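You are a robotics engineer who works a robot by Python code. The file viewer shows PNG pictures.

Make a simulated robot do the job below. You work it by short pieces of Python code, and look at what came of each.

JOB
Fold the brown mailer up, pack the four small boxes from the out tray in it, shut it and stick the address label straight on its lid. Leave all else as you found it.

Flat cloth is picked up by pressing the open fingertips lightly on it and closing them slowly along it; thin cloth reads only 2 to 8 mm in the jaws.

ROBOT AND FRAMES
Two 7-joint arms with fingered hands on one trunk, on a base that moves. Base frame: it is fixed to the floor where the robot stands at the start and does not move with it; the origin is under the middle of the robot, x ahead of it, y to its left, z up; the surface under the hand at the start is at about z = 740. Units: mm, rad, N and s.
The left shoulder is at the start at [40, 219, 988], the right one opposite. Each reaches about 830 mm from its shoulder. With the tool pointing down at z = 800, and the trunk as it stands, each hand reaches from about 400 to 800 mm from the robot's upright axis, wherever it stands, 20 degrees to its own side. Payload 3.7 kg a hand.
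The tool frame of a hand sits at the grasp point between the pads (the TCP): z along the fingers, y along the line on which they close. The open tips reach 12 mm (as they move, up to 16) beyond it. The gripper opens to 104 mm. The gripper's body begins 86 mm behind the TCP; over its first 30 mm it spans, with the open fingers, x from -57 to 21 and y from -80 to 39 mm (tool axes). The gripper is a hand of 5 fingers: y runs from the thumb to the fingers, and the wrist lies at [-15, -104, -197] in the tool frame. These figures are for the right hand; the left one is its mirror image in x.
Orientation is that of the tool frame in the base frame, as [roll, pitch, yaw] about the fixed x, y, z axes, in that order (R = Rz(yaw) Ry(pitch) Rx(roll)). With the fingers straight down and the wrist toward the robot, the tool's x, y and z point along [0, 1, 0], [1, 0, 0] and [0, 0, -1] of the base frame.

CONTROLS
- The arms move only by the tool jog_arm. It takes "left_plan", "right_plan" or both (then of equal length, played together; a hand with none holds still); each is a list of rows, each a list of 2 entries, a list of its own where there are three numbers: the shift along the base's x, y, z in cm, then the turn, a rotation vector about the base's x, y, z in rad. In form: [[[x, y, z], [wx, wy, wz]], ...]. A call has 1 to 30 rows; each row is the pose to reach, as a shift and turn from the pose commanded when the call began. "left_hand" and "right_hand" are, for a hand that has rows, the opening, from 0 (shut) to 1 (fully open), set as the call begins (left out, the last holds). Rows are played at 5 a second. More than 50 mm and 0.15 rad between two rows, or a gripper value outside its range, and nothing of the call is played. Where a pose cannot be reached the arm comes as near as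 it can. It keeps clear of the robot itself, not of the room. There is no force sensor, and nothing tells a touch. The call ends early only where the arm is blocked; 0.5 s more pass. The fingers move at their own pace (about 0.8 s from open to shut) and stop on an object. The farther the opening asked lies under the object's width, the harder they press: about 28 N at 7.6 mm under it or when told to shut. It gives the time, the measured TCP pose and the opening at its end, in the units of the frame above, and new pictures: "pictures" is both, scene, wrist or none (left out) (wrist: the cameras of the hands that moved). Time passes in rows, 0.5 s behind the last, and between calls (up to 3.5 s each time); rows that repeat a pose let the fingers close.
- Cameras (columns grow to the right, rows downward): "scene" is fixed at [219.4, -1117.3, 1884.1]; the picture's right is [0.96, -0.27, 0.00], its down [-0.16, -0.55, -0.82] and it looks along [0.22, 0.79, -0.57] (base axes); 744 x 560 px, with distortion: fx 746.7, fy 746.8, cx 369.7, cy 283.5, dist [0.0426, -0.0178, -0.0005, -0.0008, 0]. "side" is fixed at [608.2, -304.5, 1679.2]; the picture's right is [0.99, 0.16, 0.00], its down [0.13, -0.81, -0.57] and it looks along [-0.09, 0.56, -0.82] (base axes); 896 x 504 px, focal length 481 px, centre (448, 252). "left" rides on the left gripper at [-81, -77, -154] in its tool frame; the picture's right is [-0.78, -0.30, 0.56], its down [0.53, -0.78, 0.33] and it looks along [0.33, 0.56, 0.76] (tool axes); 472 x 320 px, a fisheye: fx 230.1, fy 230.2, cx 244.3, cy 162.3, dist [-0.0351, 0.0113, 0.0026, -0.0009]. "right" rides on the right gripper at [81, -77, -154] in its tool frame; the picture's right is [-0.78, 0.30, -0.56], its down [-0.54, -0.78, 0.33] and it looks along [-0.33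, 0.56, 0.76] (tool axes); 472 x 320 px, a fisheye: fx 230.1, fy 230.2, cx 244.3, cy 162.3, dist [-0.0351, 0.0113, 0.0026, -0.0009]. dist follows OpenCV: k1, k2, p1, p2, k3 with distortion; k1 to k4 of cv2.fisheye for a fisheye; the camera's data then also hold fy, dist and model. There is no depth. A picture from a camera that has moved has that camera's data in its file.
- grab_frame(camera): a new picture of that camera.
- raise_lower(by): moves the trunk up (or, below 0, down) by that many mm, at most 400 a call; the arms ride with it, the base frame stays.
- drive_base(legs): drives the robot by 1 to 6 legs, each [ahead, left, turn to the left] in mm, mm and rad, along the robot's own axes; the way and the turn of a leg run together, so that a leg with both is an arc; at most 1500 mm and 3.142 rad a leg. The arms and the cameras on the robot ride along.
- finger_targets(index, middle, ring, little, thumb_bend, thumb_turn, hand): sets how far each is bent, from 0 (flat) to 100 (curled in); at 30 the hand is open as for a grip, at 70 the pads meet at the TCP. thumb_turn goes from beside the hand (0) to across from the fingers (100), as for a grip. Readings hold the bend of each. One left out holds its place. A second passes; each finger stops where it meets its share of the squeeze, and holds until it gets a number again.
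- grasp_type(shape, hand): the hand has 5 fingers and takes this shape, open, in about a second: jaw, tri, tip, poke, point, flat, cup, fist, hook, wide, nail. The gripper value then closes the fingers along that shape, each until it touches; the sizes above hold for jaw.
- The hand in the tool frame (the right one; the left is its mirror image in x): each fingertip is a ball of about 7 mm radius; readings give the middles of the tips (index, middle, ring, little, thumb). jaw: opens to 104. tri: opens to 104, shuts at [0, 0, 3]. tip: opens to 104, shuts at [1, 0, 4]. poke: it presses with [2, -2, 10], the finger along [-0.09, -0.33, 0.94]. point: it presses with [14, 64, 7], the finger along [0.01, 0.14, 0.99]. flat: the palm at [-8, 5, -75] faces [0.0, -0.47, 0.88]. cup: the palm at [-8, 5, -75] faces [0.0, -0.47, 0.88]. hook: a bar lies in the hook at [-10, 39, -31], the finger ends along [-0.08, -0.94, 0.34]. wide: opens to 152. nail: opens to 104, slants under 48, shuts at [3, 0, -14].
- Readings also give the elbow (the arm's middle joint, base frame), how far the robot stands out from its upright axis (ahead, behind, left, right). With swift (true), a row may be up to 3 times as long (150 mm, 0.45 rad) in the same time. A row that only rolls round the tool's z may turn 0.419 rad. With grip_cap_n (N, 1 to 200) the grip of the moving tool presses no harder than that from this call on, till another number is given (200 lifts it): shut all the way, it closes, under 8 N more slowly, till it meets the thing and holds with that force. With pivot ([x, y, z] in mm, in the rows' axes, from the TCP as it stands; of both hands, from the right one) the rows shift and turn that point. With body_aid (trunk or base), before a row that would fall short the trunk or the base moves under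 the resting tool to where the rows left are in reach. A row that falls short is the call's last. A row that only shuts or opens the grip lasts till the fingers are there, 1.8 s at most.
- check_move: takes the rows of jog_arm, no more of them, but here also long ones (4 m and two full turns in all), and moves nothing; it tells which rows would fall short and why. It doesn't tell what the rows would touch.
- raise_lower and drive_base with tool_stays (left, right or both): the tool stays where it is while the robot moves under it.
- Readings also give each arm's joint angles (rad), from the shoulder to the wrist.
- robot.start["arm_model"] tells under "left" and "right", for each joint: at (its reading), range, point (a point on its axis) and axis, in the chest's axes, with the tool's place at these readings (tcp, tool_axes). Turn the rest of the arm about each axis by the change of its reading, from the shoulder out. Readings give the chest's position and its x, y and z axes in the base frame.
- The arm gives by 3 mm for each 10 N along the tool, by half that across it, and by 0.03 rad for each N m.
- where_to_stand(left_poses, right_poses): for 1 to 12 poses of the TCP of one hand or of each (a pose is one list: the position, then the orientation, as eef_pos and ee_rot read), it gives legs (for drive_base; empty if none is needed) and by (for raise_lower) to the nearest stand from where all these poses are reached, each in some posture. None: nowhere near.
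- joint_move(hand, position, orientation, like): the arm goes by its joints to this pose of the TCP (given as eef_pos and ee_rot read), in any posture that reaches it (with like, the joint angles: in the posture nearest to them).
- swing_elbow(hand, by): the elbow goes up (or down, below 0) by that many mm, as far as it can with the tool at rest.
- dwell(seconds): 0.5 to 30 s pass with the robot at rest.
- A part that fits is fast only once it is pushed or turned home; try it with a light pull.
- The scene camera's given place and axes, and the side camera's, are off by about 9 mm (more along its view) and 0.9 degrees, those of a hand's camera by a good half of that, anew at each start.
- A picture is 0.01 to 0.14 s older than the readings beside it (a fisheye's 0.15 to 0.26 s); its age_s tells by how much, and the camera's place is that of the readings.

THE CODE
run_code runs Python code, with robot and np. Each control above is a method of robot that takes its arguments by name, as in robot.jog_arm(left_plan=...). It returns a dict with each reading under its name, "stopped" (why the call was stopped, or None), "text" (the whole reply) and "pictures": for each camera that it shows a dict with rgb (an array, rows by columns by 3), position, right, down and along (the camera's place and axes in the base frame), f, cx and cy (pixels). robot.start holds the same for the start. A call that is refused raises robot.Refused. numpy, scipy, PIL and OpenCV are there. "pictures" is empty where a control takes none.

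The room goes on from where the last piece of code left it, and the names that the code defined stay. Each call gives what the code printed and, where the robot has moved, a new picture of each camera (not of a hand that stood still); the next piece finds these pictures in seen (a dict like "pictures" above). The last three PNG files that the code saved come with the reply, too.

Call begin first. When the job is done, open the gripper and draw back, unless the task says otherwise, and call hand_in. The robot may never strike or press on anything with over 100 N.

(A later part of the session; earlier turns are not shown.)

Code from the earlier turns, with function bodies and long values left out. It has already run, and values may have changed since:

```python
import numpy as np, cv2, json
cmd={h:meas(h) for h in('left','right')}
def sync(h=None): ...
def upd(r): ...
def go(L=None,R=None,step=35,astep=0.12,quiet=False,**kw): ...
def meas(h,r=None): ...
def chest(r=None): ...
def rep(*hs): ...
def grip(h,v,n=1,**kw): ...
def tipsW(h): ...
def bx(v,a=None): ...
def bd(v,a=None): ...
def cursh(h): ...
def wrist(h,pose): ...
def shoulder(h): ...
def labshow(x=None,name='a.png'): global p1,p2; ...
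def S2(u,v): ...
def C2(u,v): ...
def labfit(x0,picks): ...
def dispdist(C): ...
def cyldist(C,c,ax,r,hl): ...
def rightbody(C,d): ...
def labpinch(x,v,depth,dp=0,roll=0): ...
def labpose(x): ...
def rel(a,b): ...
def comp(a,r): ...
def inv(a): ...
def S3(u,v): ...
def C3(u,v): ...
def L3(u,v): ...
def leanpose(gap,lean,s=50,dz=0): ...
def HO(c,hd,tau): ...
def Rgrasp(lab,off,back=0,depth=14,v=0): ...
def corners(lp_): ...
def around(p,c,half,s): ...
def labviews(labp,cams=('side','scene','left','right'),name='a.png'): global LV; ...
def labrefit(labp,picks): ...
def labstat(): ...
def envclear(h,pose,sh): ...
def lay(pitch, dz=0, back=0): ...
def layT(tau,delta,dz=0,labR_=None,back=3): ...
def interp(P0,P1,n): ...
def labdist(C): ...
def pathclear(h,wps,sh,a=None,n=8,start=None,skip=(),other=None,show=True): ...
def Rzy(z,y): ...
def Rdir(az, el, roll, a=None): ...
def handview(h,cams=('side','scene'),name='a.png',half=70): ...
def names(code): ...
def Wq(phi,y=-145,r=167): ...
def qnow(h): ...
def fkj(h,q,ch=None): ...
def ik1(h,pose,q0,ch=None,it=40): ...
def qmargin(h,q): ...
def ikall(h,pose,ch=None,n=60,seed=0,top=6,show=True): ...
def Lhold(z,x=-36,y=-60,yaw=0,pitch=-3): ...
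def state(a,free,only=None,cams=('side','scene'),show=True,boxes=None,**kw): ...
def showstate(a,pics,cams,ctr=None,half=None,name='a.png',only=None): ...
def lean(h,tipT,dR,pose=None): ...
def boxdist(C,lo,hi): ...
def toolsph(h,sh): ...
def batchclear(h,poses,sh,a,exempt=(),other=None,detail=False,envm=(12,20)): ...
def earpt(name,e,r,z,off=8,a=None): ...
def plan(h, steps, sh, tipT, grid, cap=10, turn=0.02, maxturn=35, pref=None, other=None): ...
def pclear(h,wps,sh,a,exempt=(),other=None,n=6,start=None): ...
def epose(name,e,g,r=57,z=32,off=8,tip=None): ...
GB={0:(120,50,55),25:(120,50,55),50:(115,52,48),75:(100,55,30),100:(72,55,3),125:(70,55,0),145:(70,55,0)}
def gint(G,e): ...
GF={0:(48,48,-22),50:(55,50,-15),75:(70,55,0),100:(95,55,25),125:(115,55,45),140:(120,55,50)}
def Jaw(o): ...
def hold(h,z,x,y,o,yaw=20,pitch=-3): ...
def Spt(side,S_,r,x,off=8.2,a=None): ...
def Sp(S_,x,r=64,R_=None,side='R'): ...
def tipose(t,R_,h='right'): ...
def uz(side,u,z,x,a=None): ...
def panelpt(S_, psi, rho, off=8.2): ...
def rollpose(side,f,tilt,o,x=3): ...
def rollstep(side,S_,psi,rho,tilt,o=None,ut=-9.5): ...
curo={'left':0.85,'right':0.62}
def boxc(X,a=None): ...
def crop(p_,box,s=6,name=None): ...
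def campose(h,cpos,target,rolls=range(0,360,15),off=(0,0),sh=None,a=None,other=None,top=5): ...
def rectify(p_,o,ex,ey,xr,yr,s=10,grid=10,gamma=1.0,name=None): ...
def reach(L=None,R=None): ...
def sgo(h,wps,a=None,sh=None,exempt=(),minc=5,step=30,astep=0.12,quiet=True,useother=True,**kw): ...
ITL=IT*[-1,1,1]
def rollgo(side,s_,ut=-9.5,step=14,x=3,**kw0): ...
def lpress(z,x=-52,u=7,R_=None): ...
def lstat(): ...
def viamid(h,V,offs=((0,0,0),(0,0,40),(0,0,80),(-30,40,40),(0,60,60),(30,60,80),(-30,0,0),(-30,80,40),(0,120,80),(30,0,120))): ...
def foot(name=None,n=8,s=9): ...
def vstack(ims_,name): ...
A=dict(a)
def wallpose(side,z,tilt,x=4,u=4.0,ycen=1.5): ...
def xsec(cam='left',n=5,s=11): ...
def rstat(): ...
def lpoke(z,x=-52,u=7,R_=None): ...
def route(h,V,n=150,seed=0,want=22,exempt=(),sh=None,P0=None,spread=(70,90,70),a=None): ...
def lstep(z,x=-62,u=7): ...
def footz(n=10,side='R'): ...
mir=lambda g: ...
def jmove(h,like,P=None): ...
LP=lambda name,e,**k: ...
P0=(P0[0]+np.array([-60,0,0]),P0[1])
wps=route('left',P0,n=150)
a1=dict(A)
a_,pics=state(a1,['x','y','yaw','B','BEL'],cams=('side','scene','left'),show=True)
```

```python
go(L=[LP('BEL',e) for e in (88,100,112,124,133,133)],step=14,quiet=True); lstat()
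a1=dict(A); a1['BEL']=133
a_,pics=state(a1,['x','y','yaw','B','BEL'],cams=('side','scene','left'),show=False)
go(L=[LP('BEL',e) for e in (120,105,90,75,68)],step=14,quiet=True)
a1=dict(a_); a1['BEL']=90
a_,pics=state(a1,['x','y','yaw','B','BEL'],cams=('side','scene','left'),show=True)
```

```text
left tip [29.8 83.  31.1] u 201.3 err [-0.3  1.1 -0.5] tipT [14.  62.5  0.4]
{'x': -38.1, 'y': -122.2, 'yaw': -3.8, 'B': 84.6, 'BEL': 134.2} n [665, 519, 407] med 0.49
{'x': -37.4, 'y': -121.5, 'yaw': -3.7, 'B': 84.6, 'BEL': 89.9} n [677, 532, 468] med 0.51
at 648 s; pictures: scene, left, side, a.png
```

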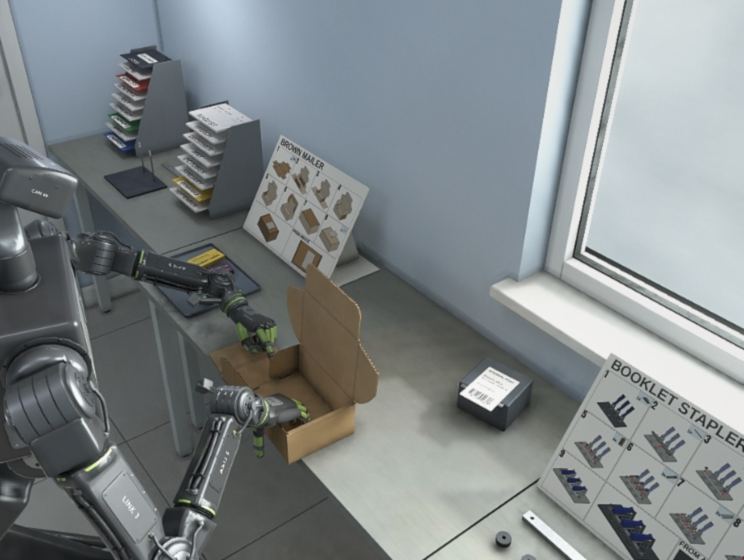

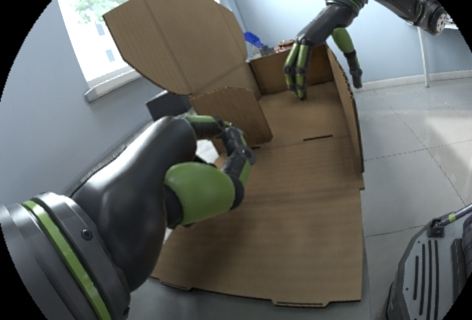

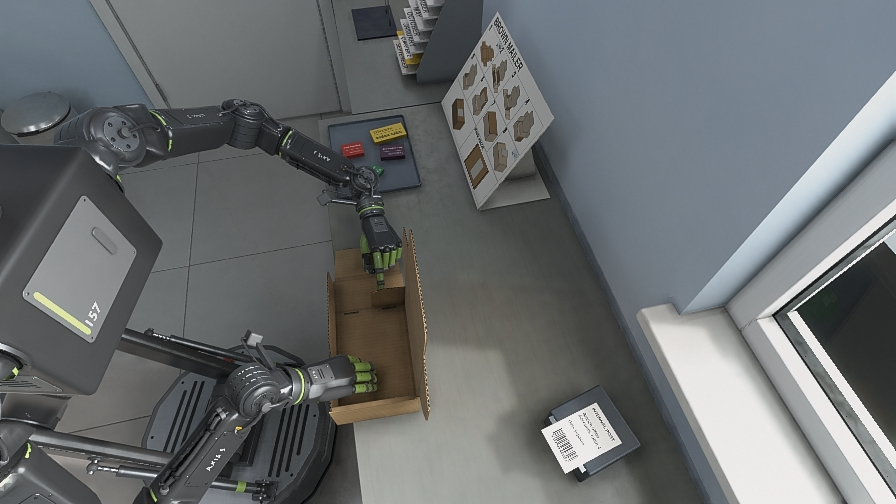

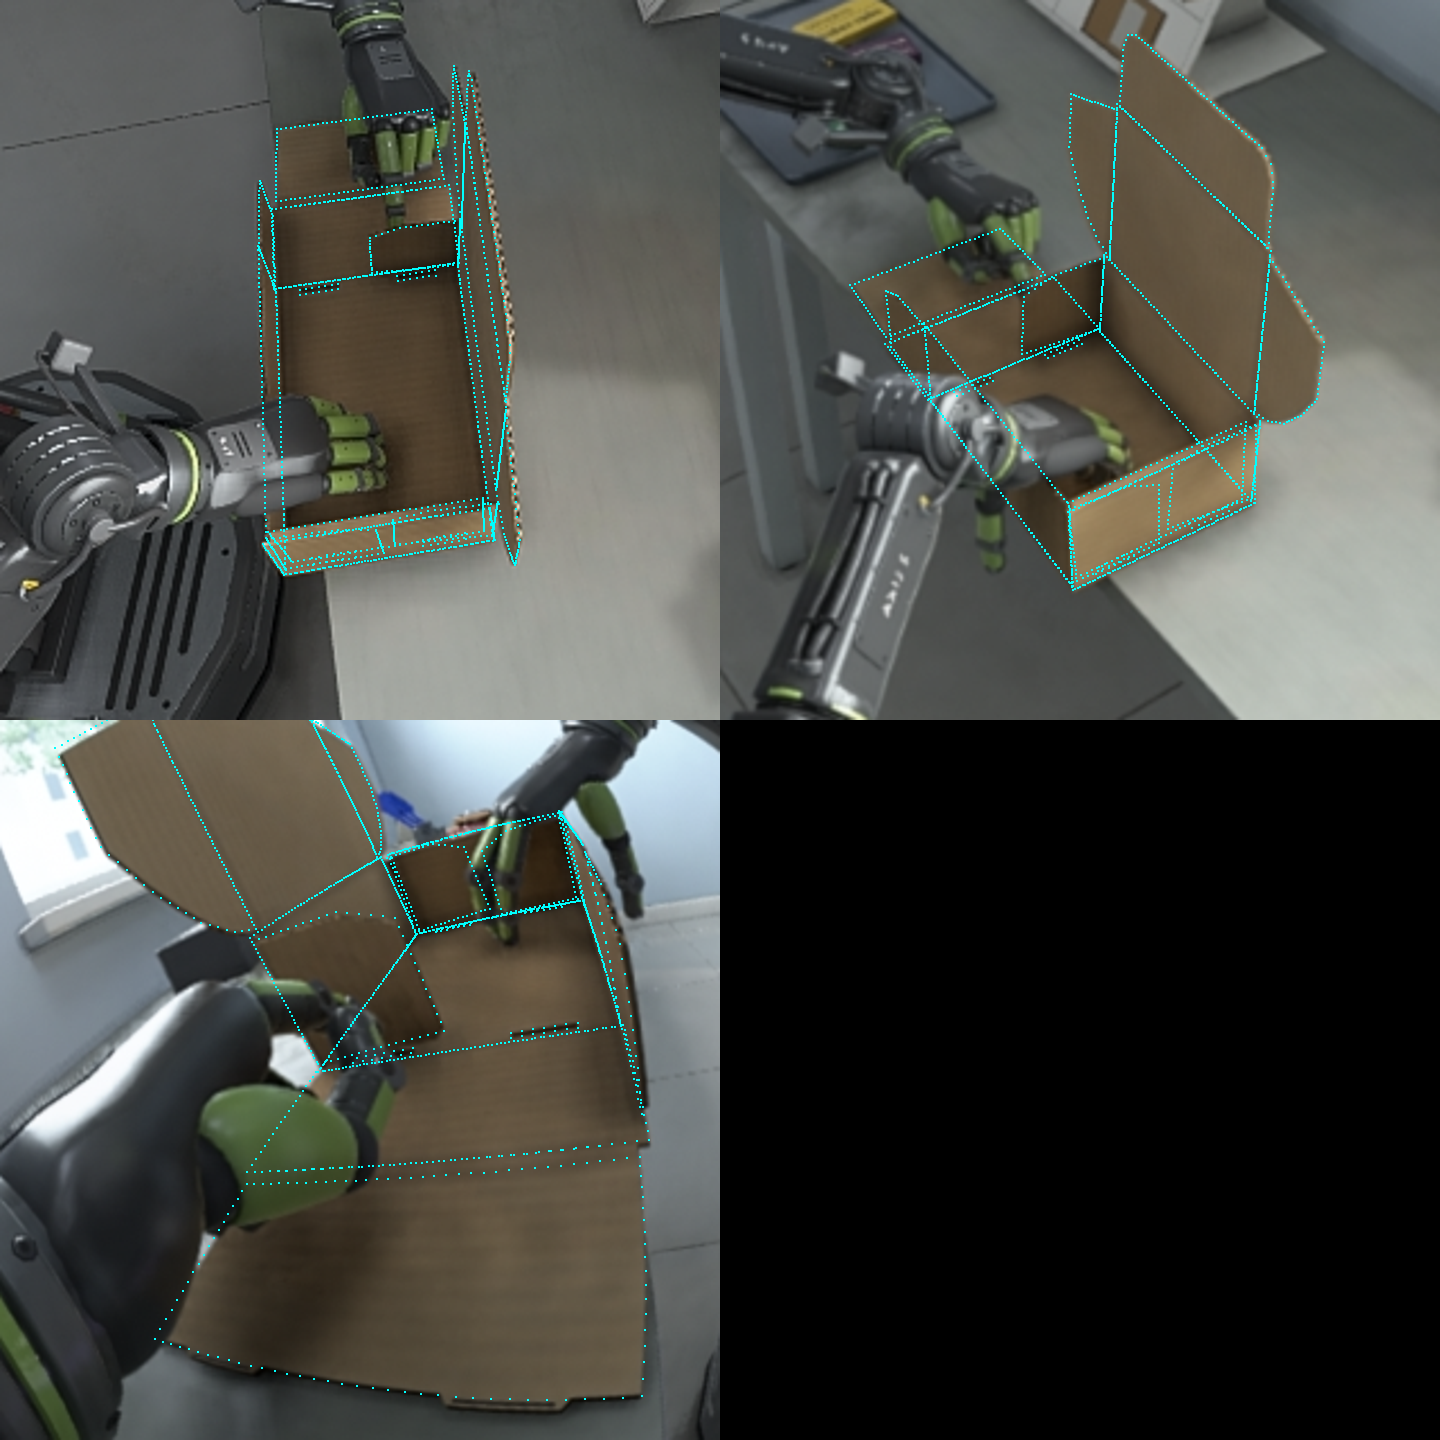

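```python
A.update(a_)
P=cmd['left']
sgo('left',[(P[0]+bd([0,65,15]),P[1]),LP('FEL',-14,r=105,z=45),LP('FEL',-14,r=57,z=32)],minc=8,step=25)
print(reach(L=[LP('FEL',e) for e in (0,25,50,75,100,125,135)]))
go(L=[LP('FEL',e) for e in (0,12,25,37,50,62,75,88,100)],step=14,quiet=True); lstat()
a1=dict(A); a1['FEL']=100
a_,pics=state(a1,['x','y','yaw','F','FEL'],cams=('side','scene','left'),show=True)
othH=(meas('right'),cursh('right'))
for e in (112,124,134):
    a2=dict(a_); a2['FEL']=e
    print(batchclear('left',[LP('FEL',e)],cursh('left'),a2,[('FEL','idx')],othH,True))
```

```text
left moved; least clearance 13 wp2 FEL-idx3; err 2.7
True
left tip [-15.9 114.7  28.4] u 233.0 err [ 2.7  2.  -2.6] tipT [14.  62.5  0.4]
{'x': -38.2, 'y': -121.9, 'yaw': -3.7, 'F': 91.2, 'FEL': 100.7} n [649, 549, 405] med 0.5
(array([15.15]), array(['SL-ring2'], dtype=object))
(array([16.47]), array(['SL-ring2'], dtype=object))
(array([17.32]), array(['SL-ring2'], dtype=object))
at 654 s; pictures: scene, left, side, a.png
```

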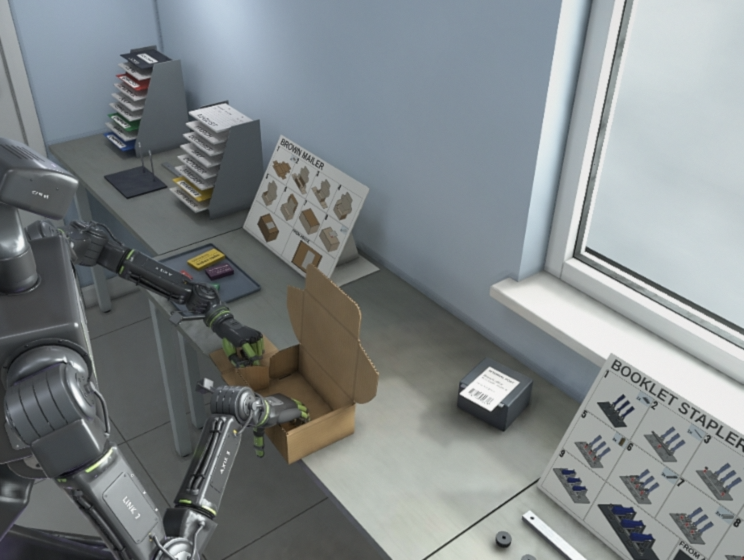

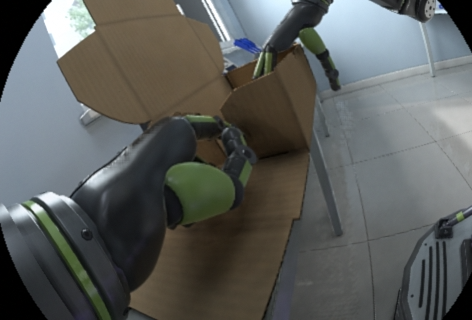

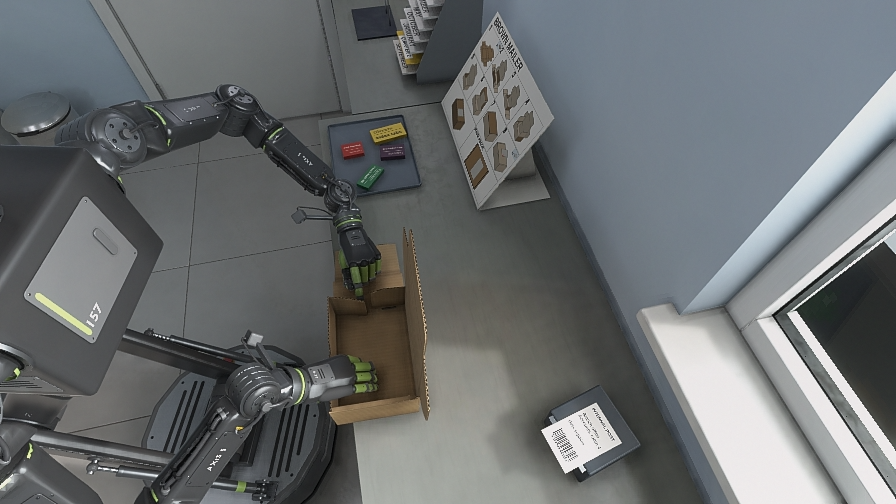

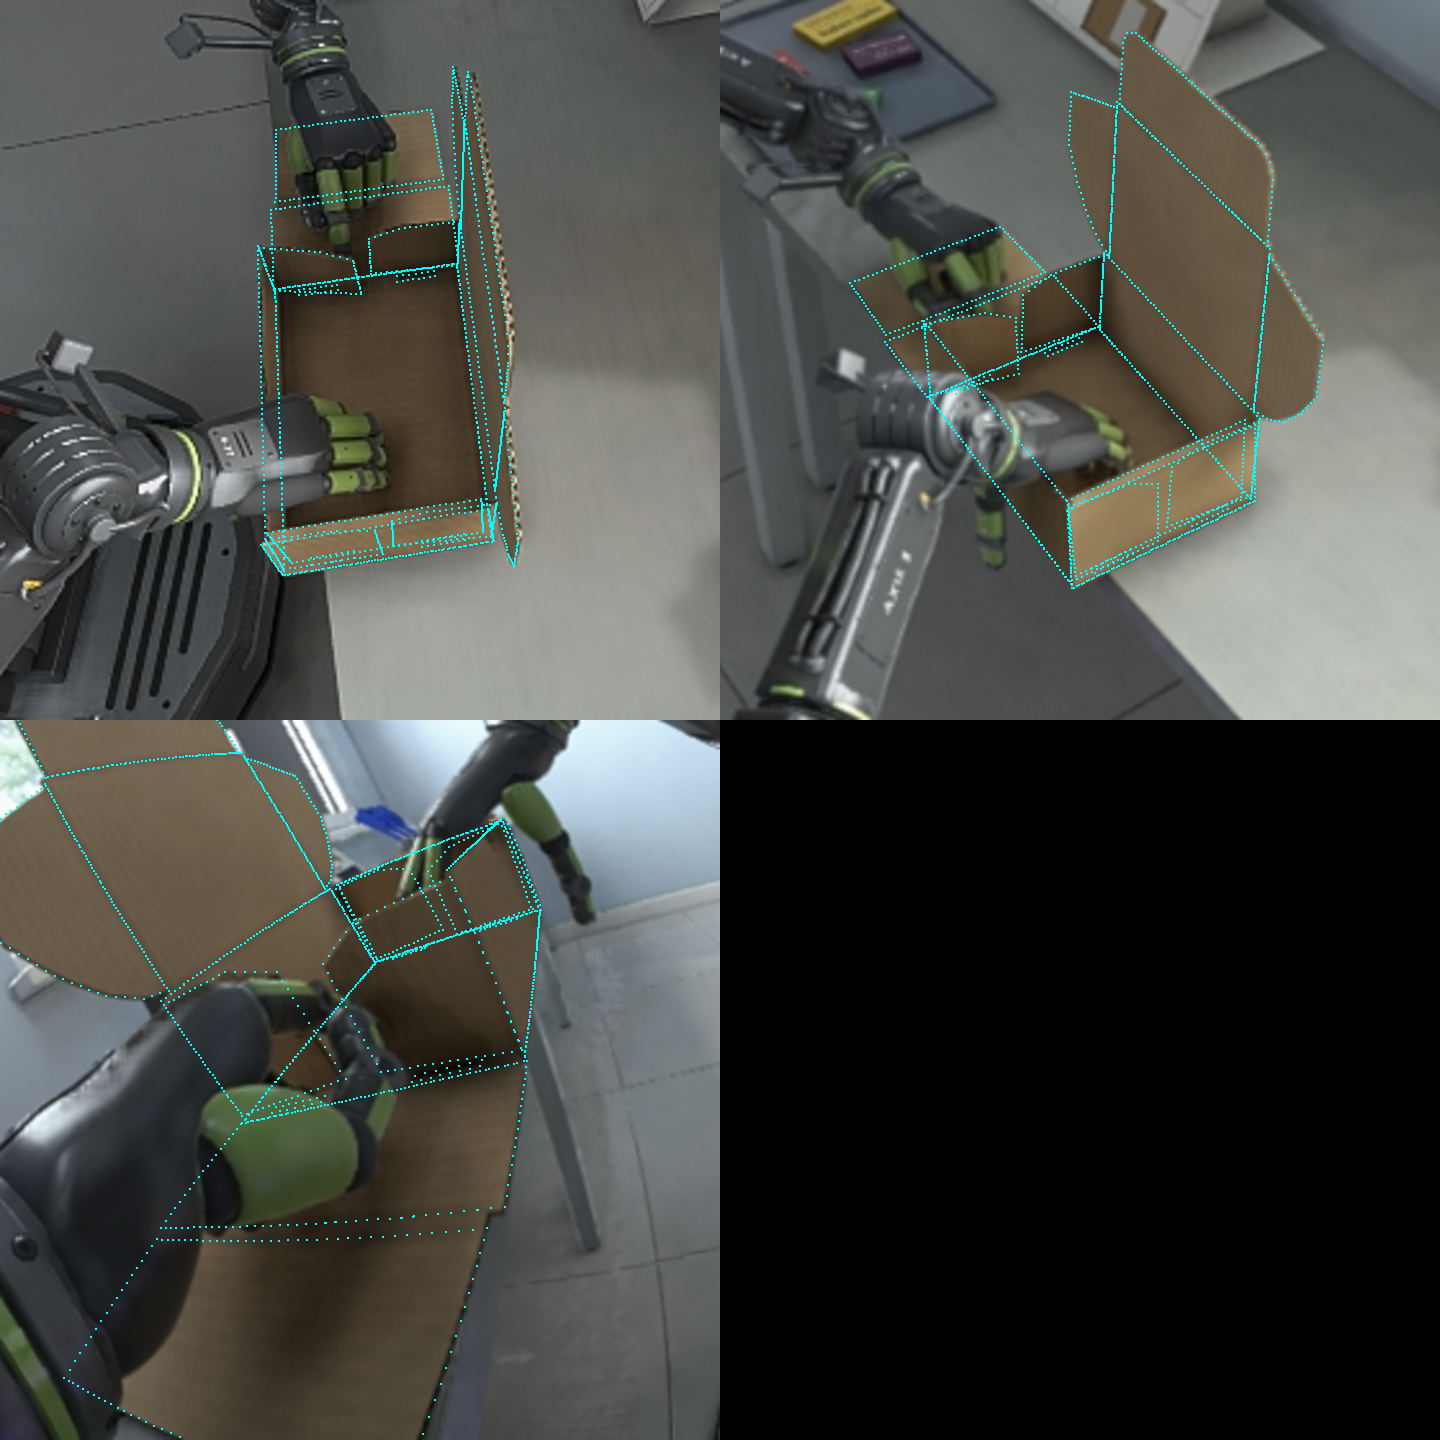

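```python
go(L=[LP('FEL',e) for e in (112,124,133,133)],step=14,quiet=True); lstat()
a1=dict(A); a1['FEL']=133
a_,pics=state(a1,['x','y','yaw','F','FEL'],cams=('side','scene','left'),show=False)
go(L=[LP('FEL',e) for e in (120,105,90,75,68)],step=14,quiet=True)
a1=dict(a_); a1['FEL']=90
a_,pics=state(a1,['x','y','yaw','F','FEL','BEL'],cams=('side','scene','left'),show=True)
```

```text
left tip [-26.8  85.   28.5] u 203.3 err [ 1.6  2.3 -2.3] tipT [12.9 61.9 -0.3]
{'x': -37.8, 'y': -121.7, 'yaw': -3.7, 'F': 91.8, 'FEL': 132.0} n [690, 519, 402] med 0.49
{'x': -37.4, 'y': -121.2, 'yaw': -3.8, 'F': 91.4, 'FEL': 90.5, 'BEL': 89.9} n [656, 542, 378] med 0.5
at 658 s; pictures: scene, left, side, a.png
```

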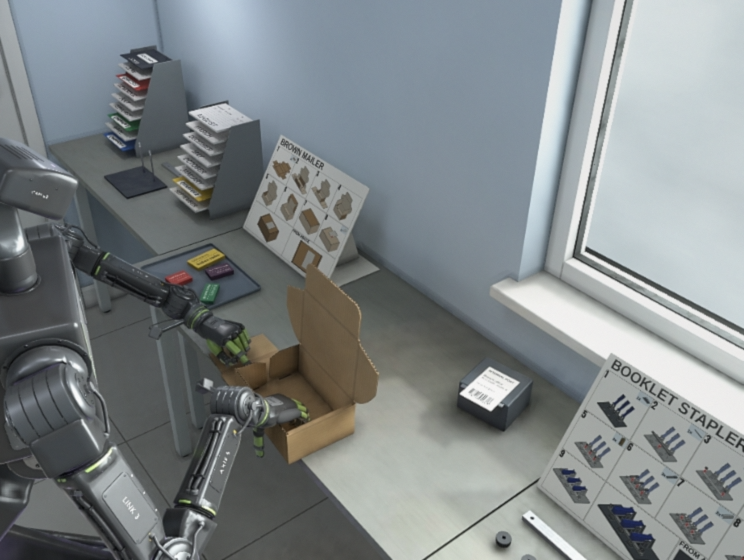

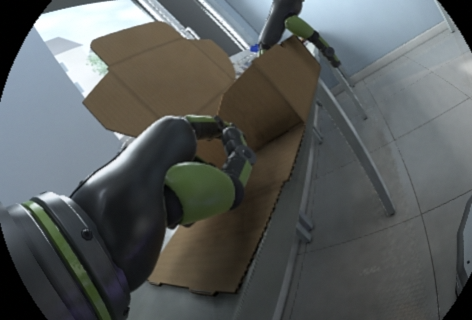

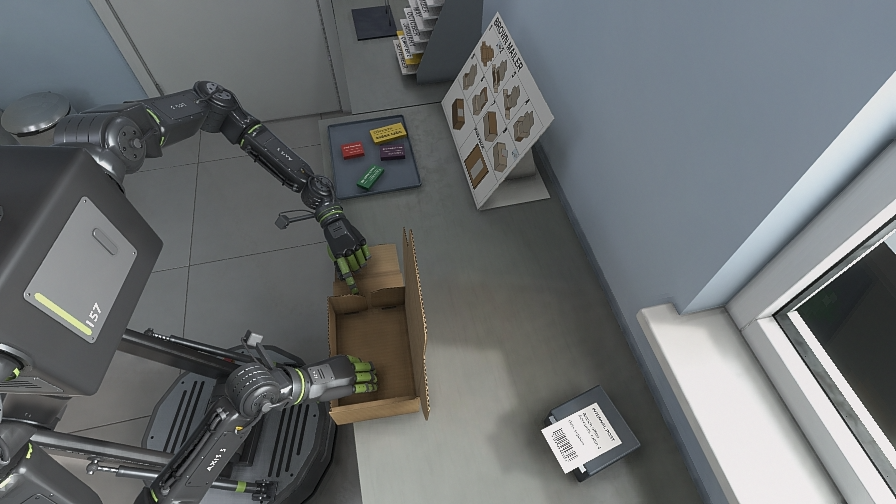

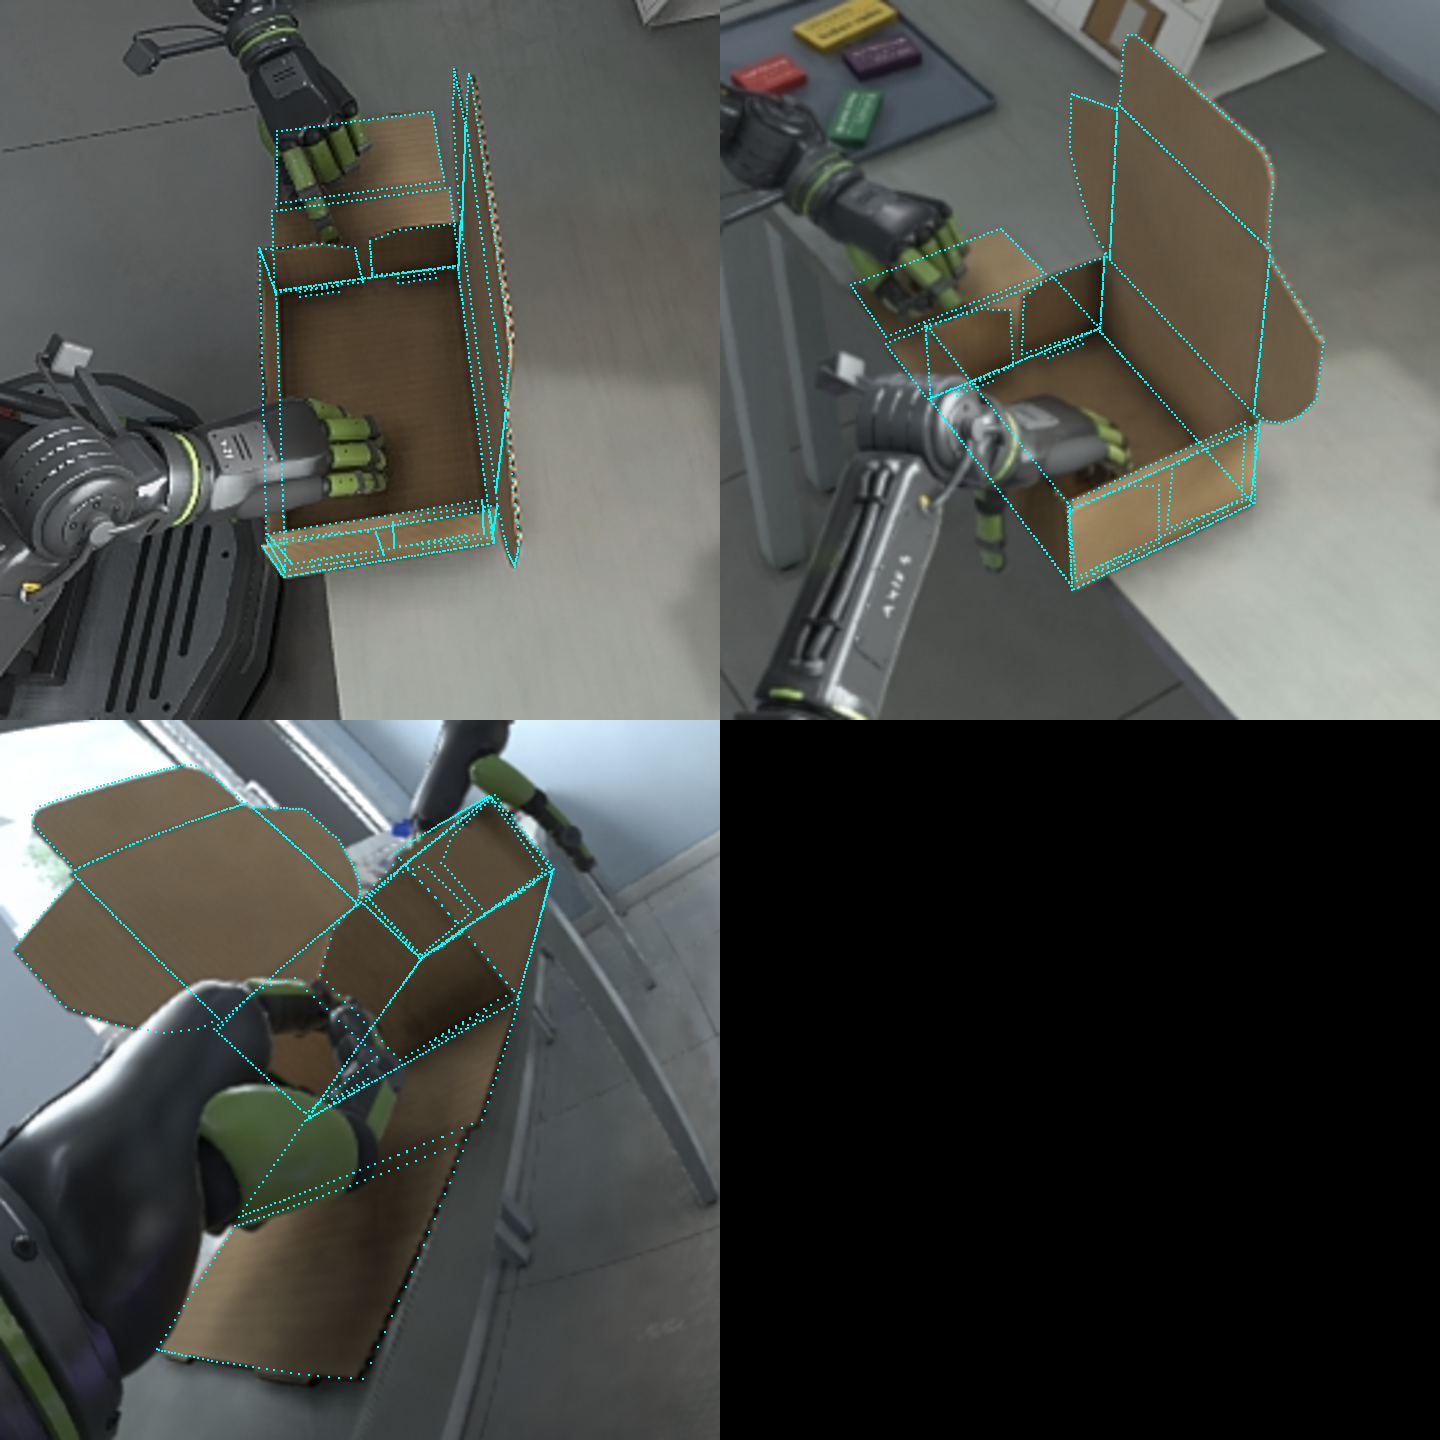

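```python
A.update(a_)
P=cmd['left']
sgo('left',[(P[0]+bd([0,60,25]),P[1]),(P[0]+bd([0,130,80]),P[1])],minc=8,step=30)
go(R=[hold('right',766,-15,-40,0.85)],quiet=True)
grip('right',0.6,n=3); curo['right']=0.6
sgo('right',[hold('right',766,-42,55,0.6)],minc=5,step=25)
T_=boxc(tipsW('right')); print(T_.round(1))
dx=(-68.5-T_[0,0])
P=cmd['right']
print(batchclear('right',[(P[0]+bd([dx,0,0]),P[1])],cursh('right'),A,[('F','idx3')],None,True))
go(R=[(P[0]+bd([dx-16,0,0]),P[1])],step=6,quiet=True)
a1=dict(A); a1['x']-=10; a1['yaw']+=4
a_,pics=state(a1,['x','y','yaw'],cams=('side','scene'),show=True)
print(bx([-74,182,0],a_))
```

```text
left moved; least clearance 22 wp0 IL-th1; err 1.7
right moved; least clearance 13 wp0 F-th1; err 0.4
[[ -46.9   71.6   24.6]
 [ -42.    54.9   24.7]
 [ -35.5   39.1   28.8]
 [ -28.8   25.1   42.5]
 [-117.1   38.1   21.9]]
(array([-6.3]), array(['F-idx1'], dtype=object))
{'x': -53.3, 'y': -116.8, 'yaw': -0.2} n [676, 600] med 0.48
[-126.63   65.49  741.  ]
at 665 s; pictures: scene, right, left, side, a.png
```

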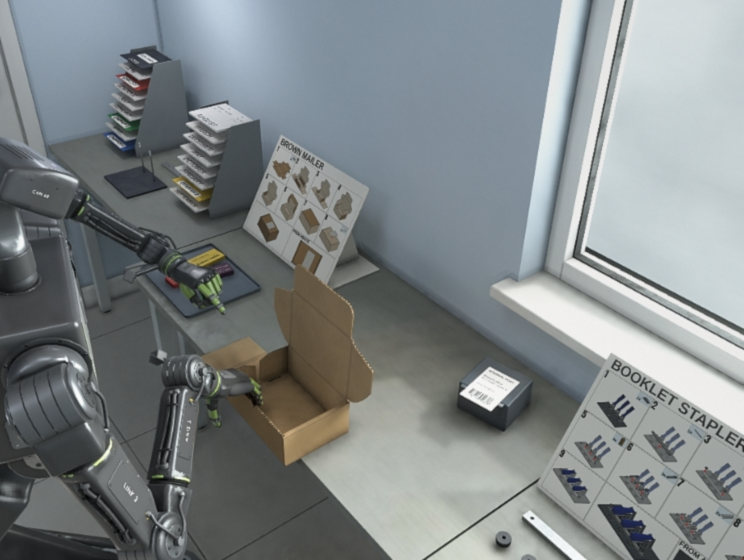

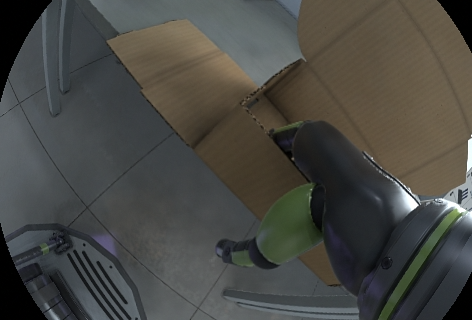

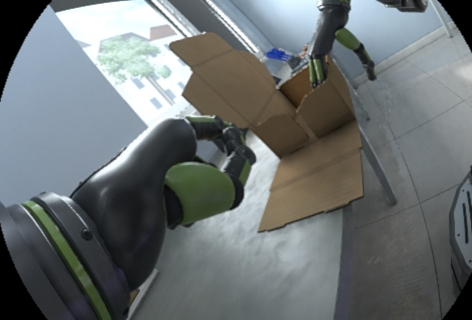

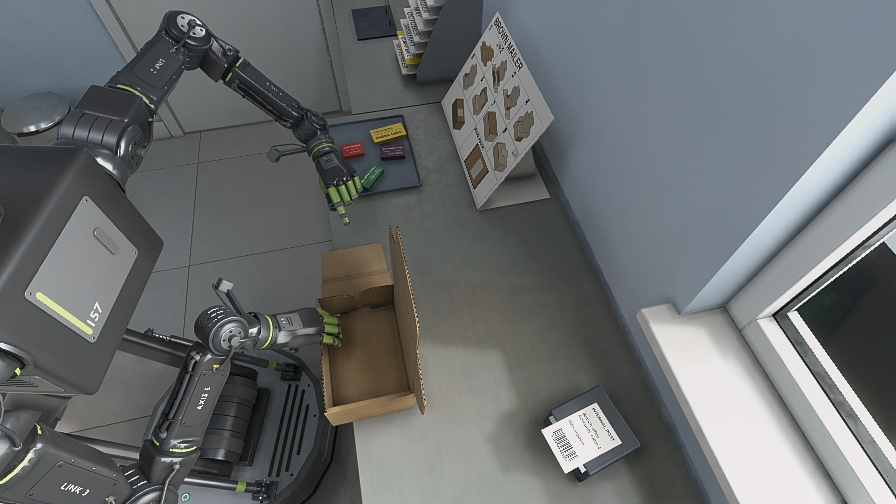

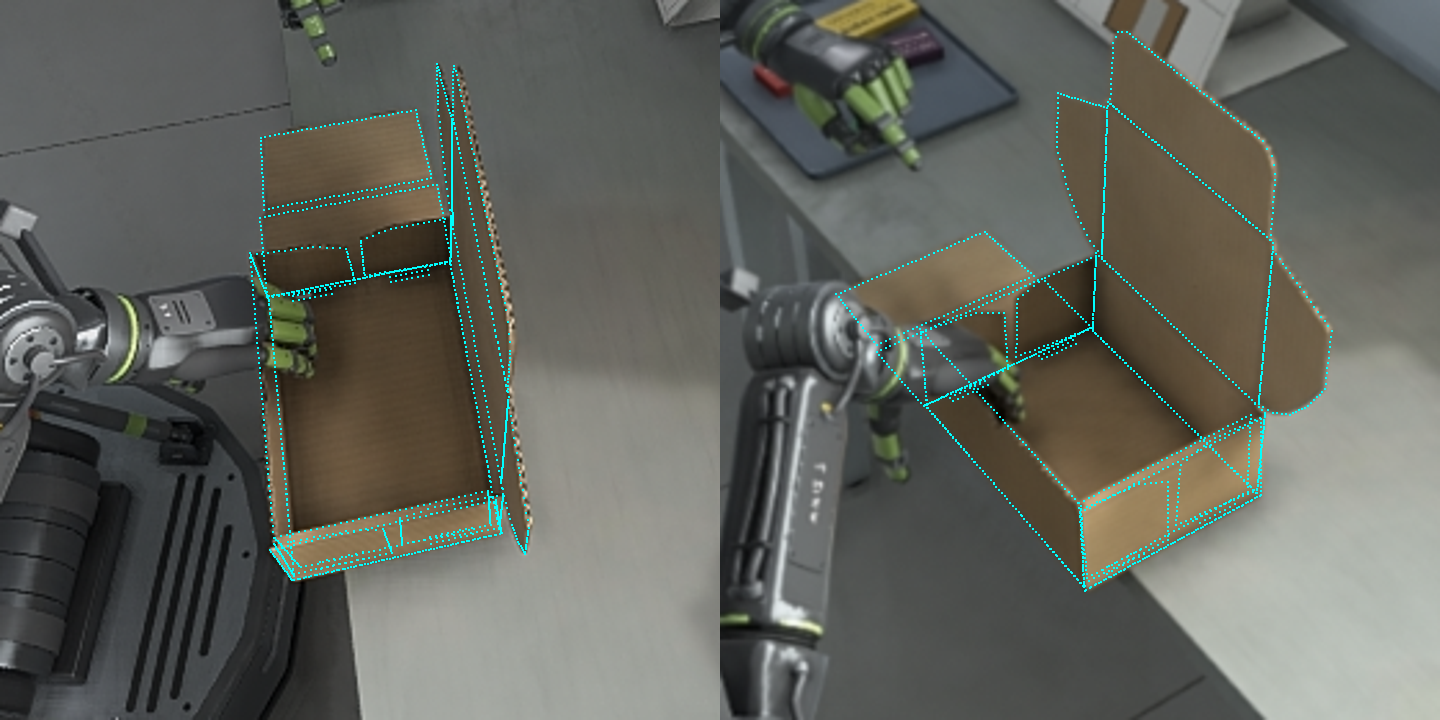

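```python
A.update(a_)
P=cmd['right']; go(R=[(P[0]+bd([18,0,0]),P[1])],quiet=True)
sgo('right',[hold('right',766,-25,-40,0.6)],minc=3,step=25)
grip('right',0.85,n=3); curo['right']=0.85
sgo('right',[hold('right',760,-10,-40,0.85)],minc=3,step=25)
for z in (750,745,741):
    go(R=[hold('right',z,-10,-40,0.85)],quiet=True); print(z,(meas('right')[0]-cmd['right'][0]).round(1))
a_,pics=state(A,['x','y','yaw','F','B'],cams=('side','scene','left'),show=False); A.update(a_)
GSL=Rdir(-50,13,-55); othH=(meas('right'),cursh('right'))
for S_ in (-12,0,15,30,50,70,92):
    a2=dict(A); a2['SL']=max(S_,0); P=Sp(S_,-64,R_=GSL,side='L')
    print(S_,batchclear('left',[P],cursh('left'),a2,[('SL','idx')],othH,True),P[0].round(),round(np.linalg.norm(wrist('left',P)-shoulder('left'))))
```

```text
right moved; least clearance 9 wp0 F-th1; err 0.7
right moved; least clearance 9 wp0 base-idx3; err 2.2
750 [ 0.1 -0.9  1. ]
745 [1.3 0.8 3.5]
741 [1.8 0.9 7.2]
{'x': -52.8, 'y': -116.2, 'yaw': -0.2, 'F': 91.6, 'B': 84.7} n [648, 571, 559] med 0.49
-12 (array([10.96]), array(['PL-idx2'], dtype=object)) [-156.   44.  674.] 482
0 (array([-1.51]), array(['PL-idx2'], dtype=object)) [-156.   47.  687.] 469
15 (array([1.15]), array(['PL-idx2'], dtype=object)) [-156.   47.  704.] 452
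30 (array([4.07]), array(['PL-idx2'], dtype=object)) [-156.   42.  720.] 436
50 (array([7.4]), array(['PL-idx3'], dtype=object)) [-156.   30.  739.] 418
70 (array([9.03]), array(['PL-idx3'], dtype=object)) [-156.   12.  752.] 407
92 (array([0.69]), array(['FEL-idx3'], dtype=object)) [-156.  -11.  759.] 404
at 671 s; pictures: scene, right, side
```

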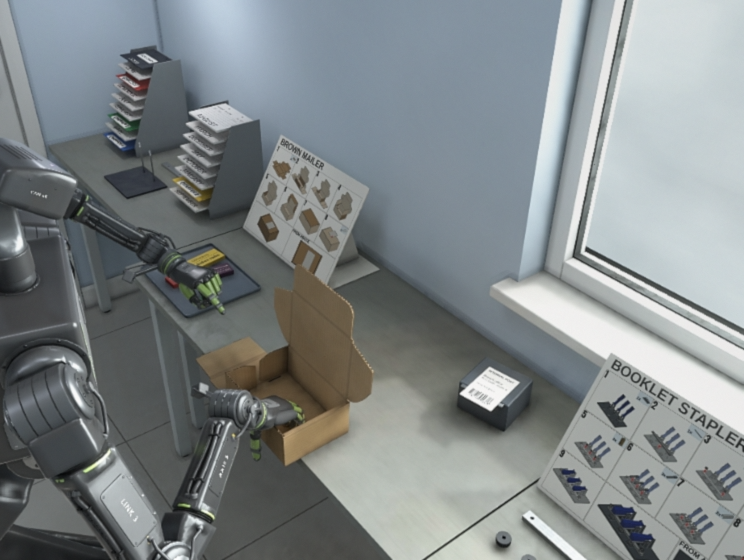

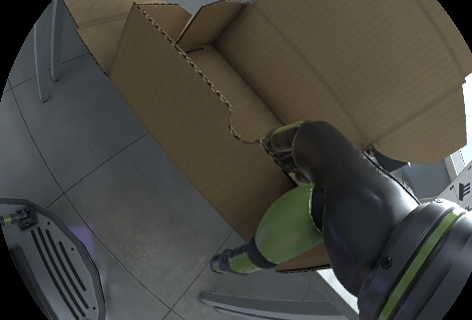

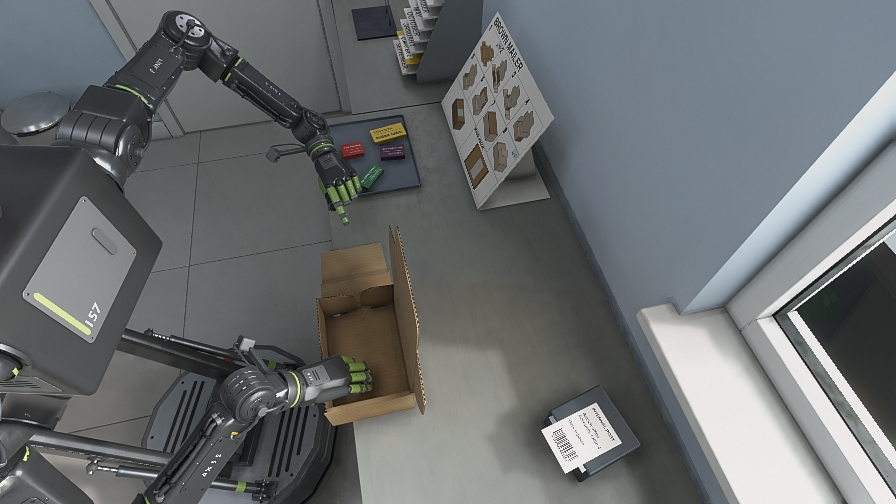

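```python
GSL0=Rdir(-50,7,-55)
for S_ in (-12,0,15):
    a2=dict(A); a2['SL']=max(S_,0); P=Sp(S_,-64,R_=GSL0,side='L')
    print(S_,batchclear('left',[P],cursh('left'),a2,[('SL','idx3')],othH,True))
V=Sp(-14,-110,R_=GSL0,side='L')
wps=route('left',V,n=200); sgo('left',wps,minc=10)
sgo('left',[Sp(-12,-64,R_=GSL0,side='L')],minc=6,step=15); rep('left'); print(boxc(tipsW('left')[0]))
```

```text
-12 (array([12.33]), array(['SL-idx2'], dtype=object))
0 (array([-0.77]), array(['SL-idx2'], dtype=object))
15 (array([2.16]), array(['SL-idx2'], dtype=object))
route clear 22 IL-ring1
left moved; least clearance 23 wp0 IL-ring1; err 2.0
left moved; least clearance 12 wp0 SL-idx2; err 2.7
left pos [-152.72   42.44  672.3 ] err [ 0.09  2.65 -0.58] rerr [ 0.13 -0.05 -0.3 ] w 30.2 q [-0.38, 0.39, -0.65, 1.32, 0.71, 1.16, 0.54] elb [-458.  302.  846.]
[-63.86 181.06 -21.49]
at 677 s; pictures: scene, left, side
```

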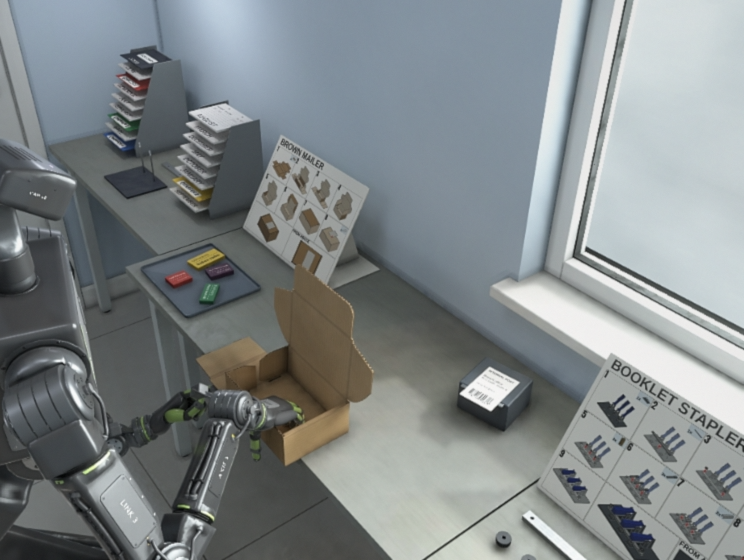

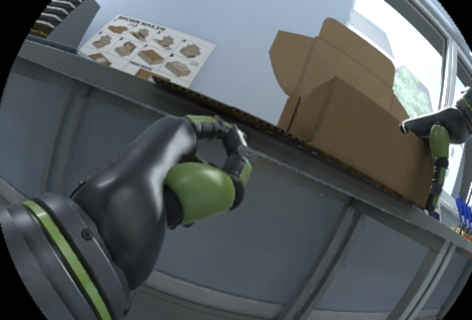

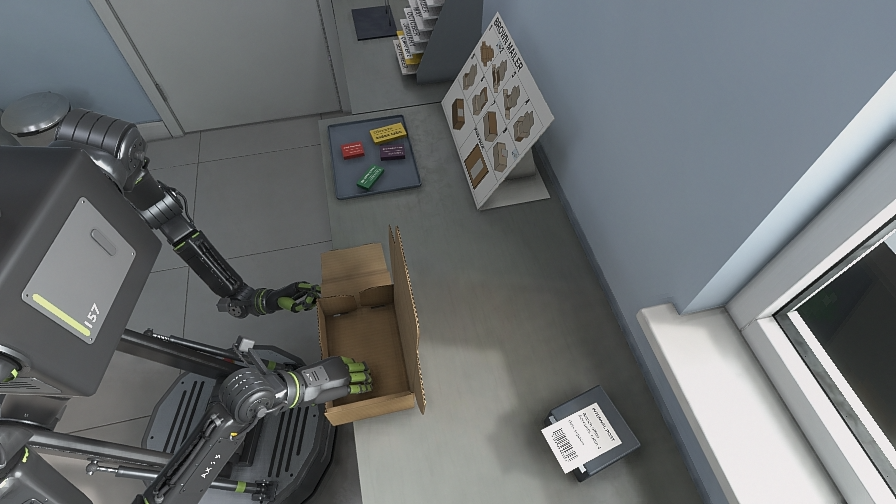

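```python
def SpL(S_,x=-64): 
    return Sp(S_,x,R_=Rdir(-50,float(np.interp(S_,[0,50],[7,13])),-55),side='L')
print(reach(L=[SpL(s_) for s_ in (0,20,40,60,80,92)]))
go(L=[SpL(s_) for s_ in (-3,3,10,20,30,40,50)],step=10,quiet=True); print(boxc(tipsW('left')[0]))
a1=dict(A); a1['SL']=48
a_,pics=state(a1,['x','y','yaw','SL'],cams=('side','scene','left'),show=True)
```

```text
True
[-63.8  167.78  40.  ]
{'x': -52.0, 'y': -115.9, 'yaw': -0.6, 'SL': 46.1} n [638, 557, 402] med 0.54
at 680 s; pictures: scene, left, side, a.png
```

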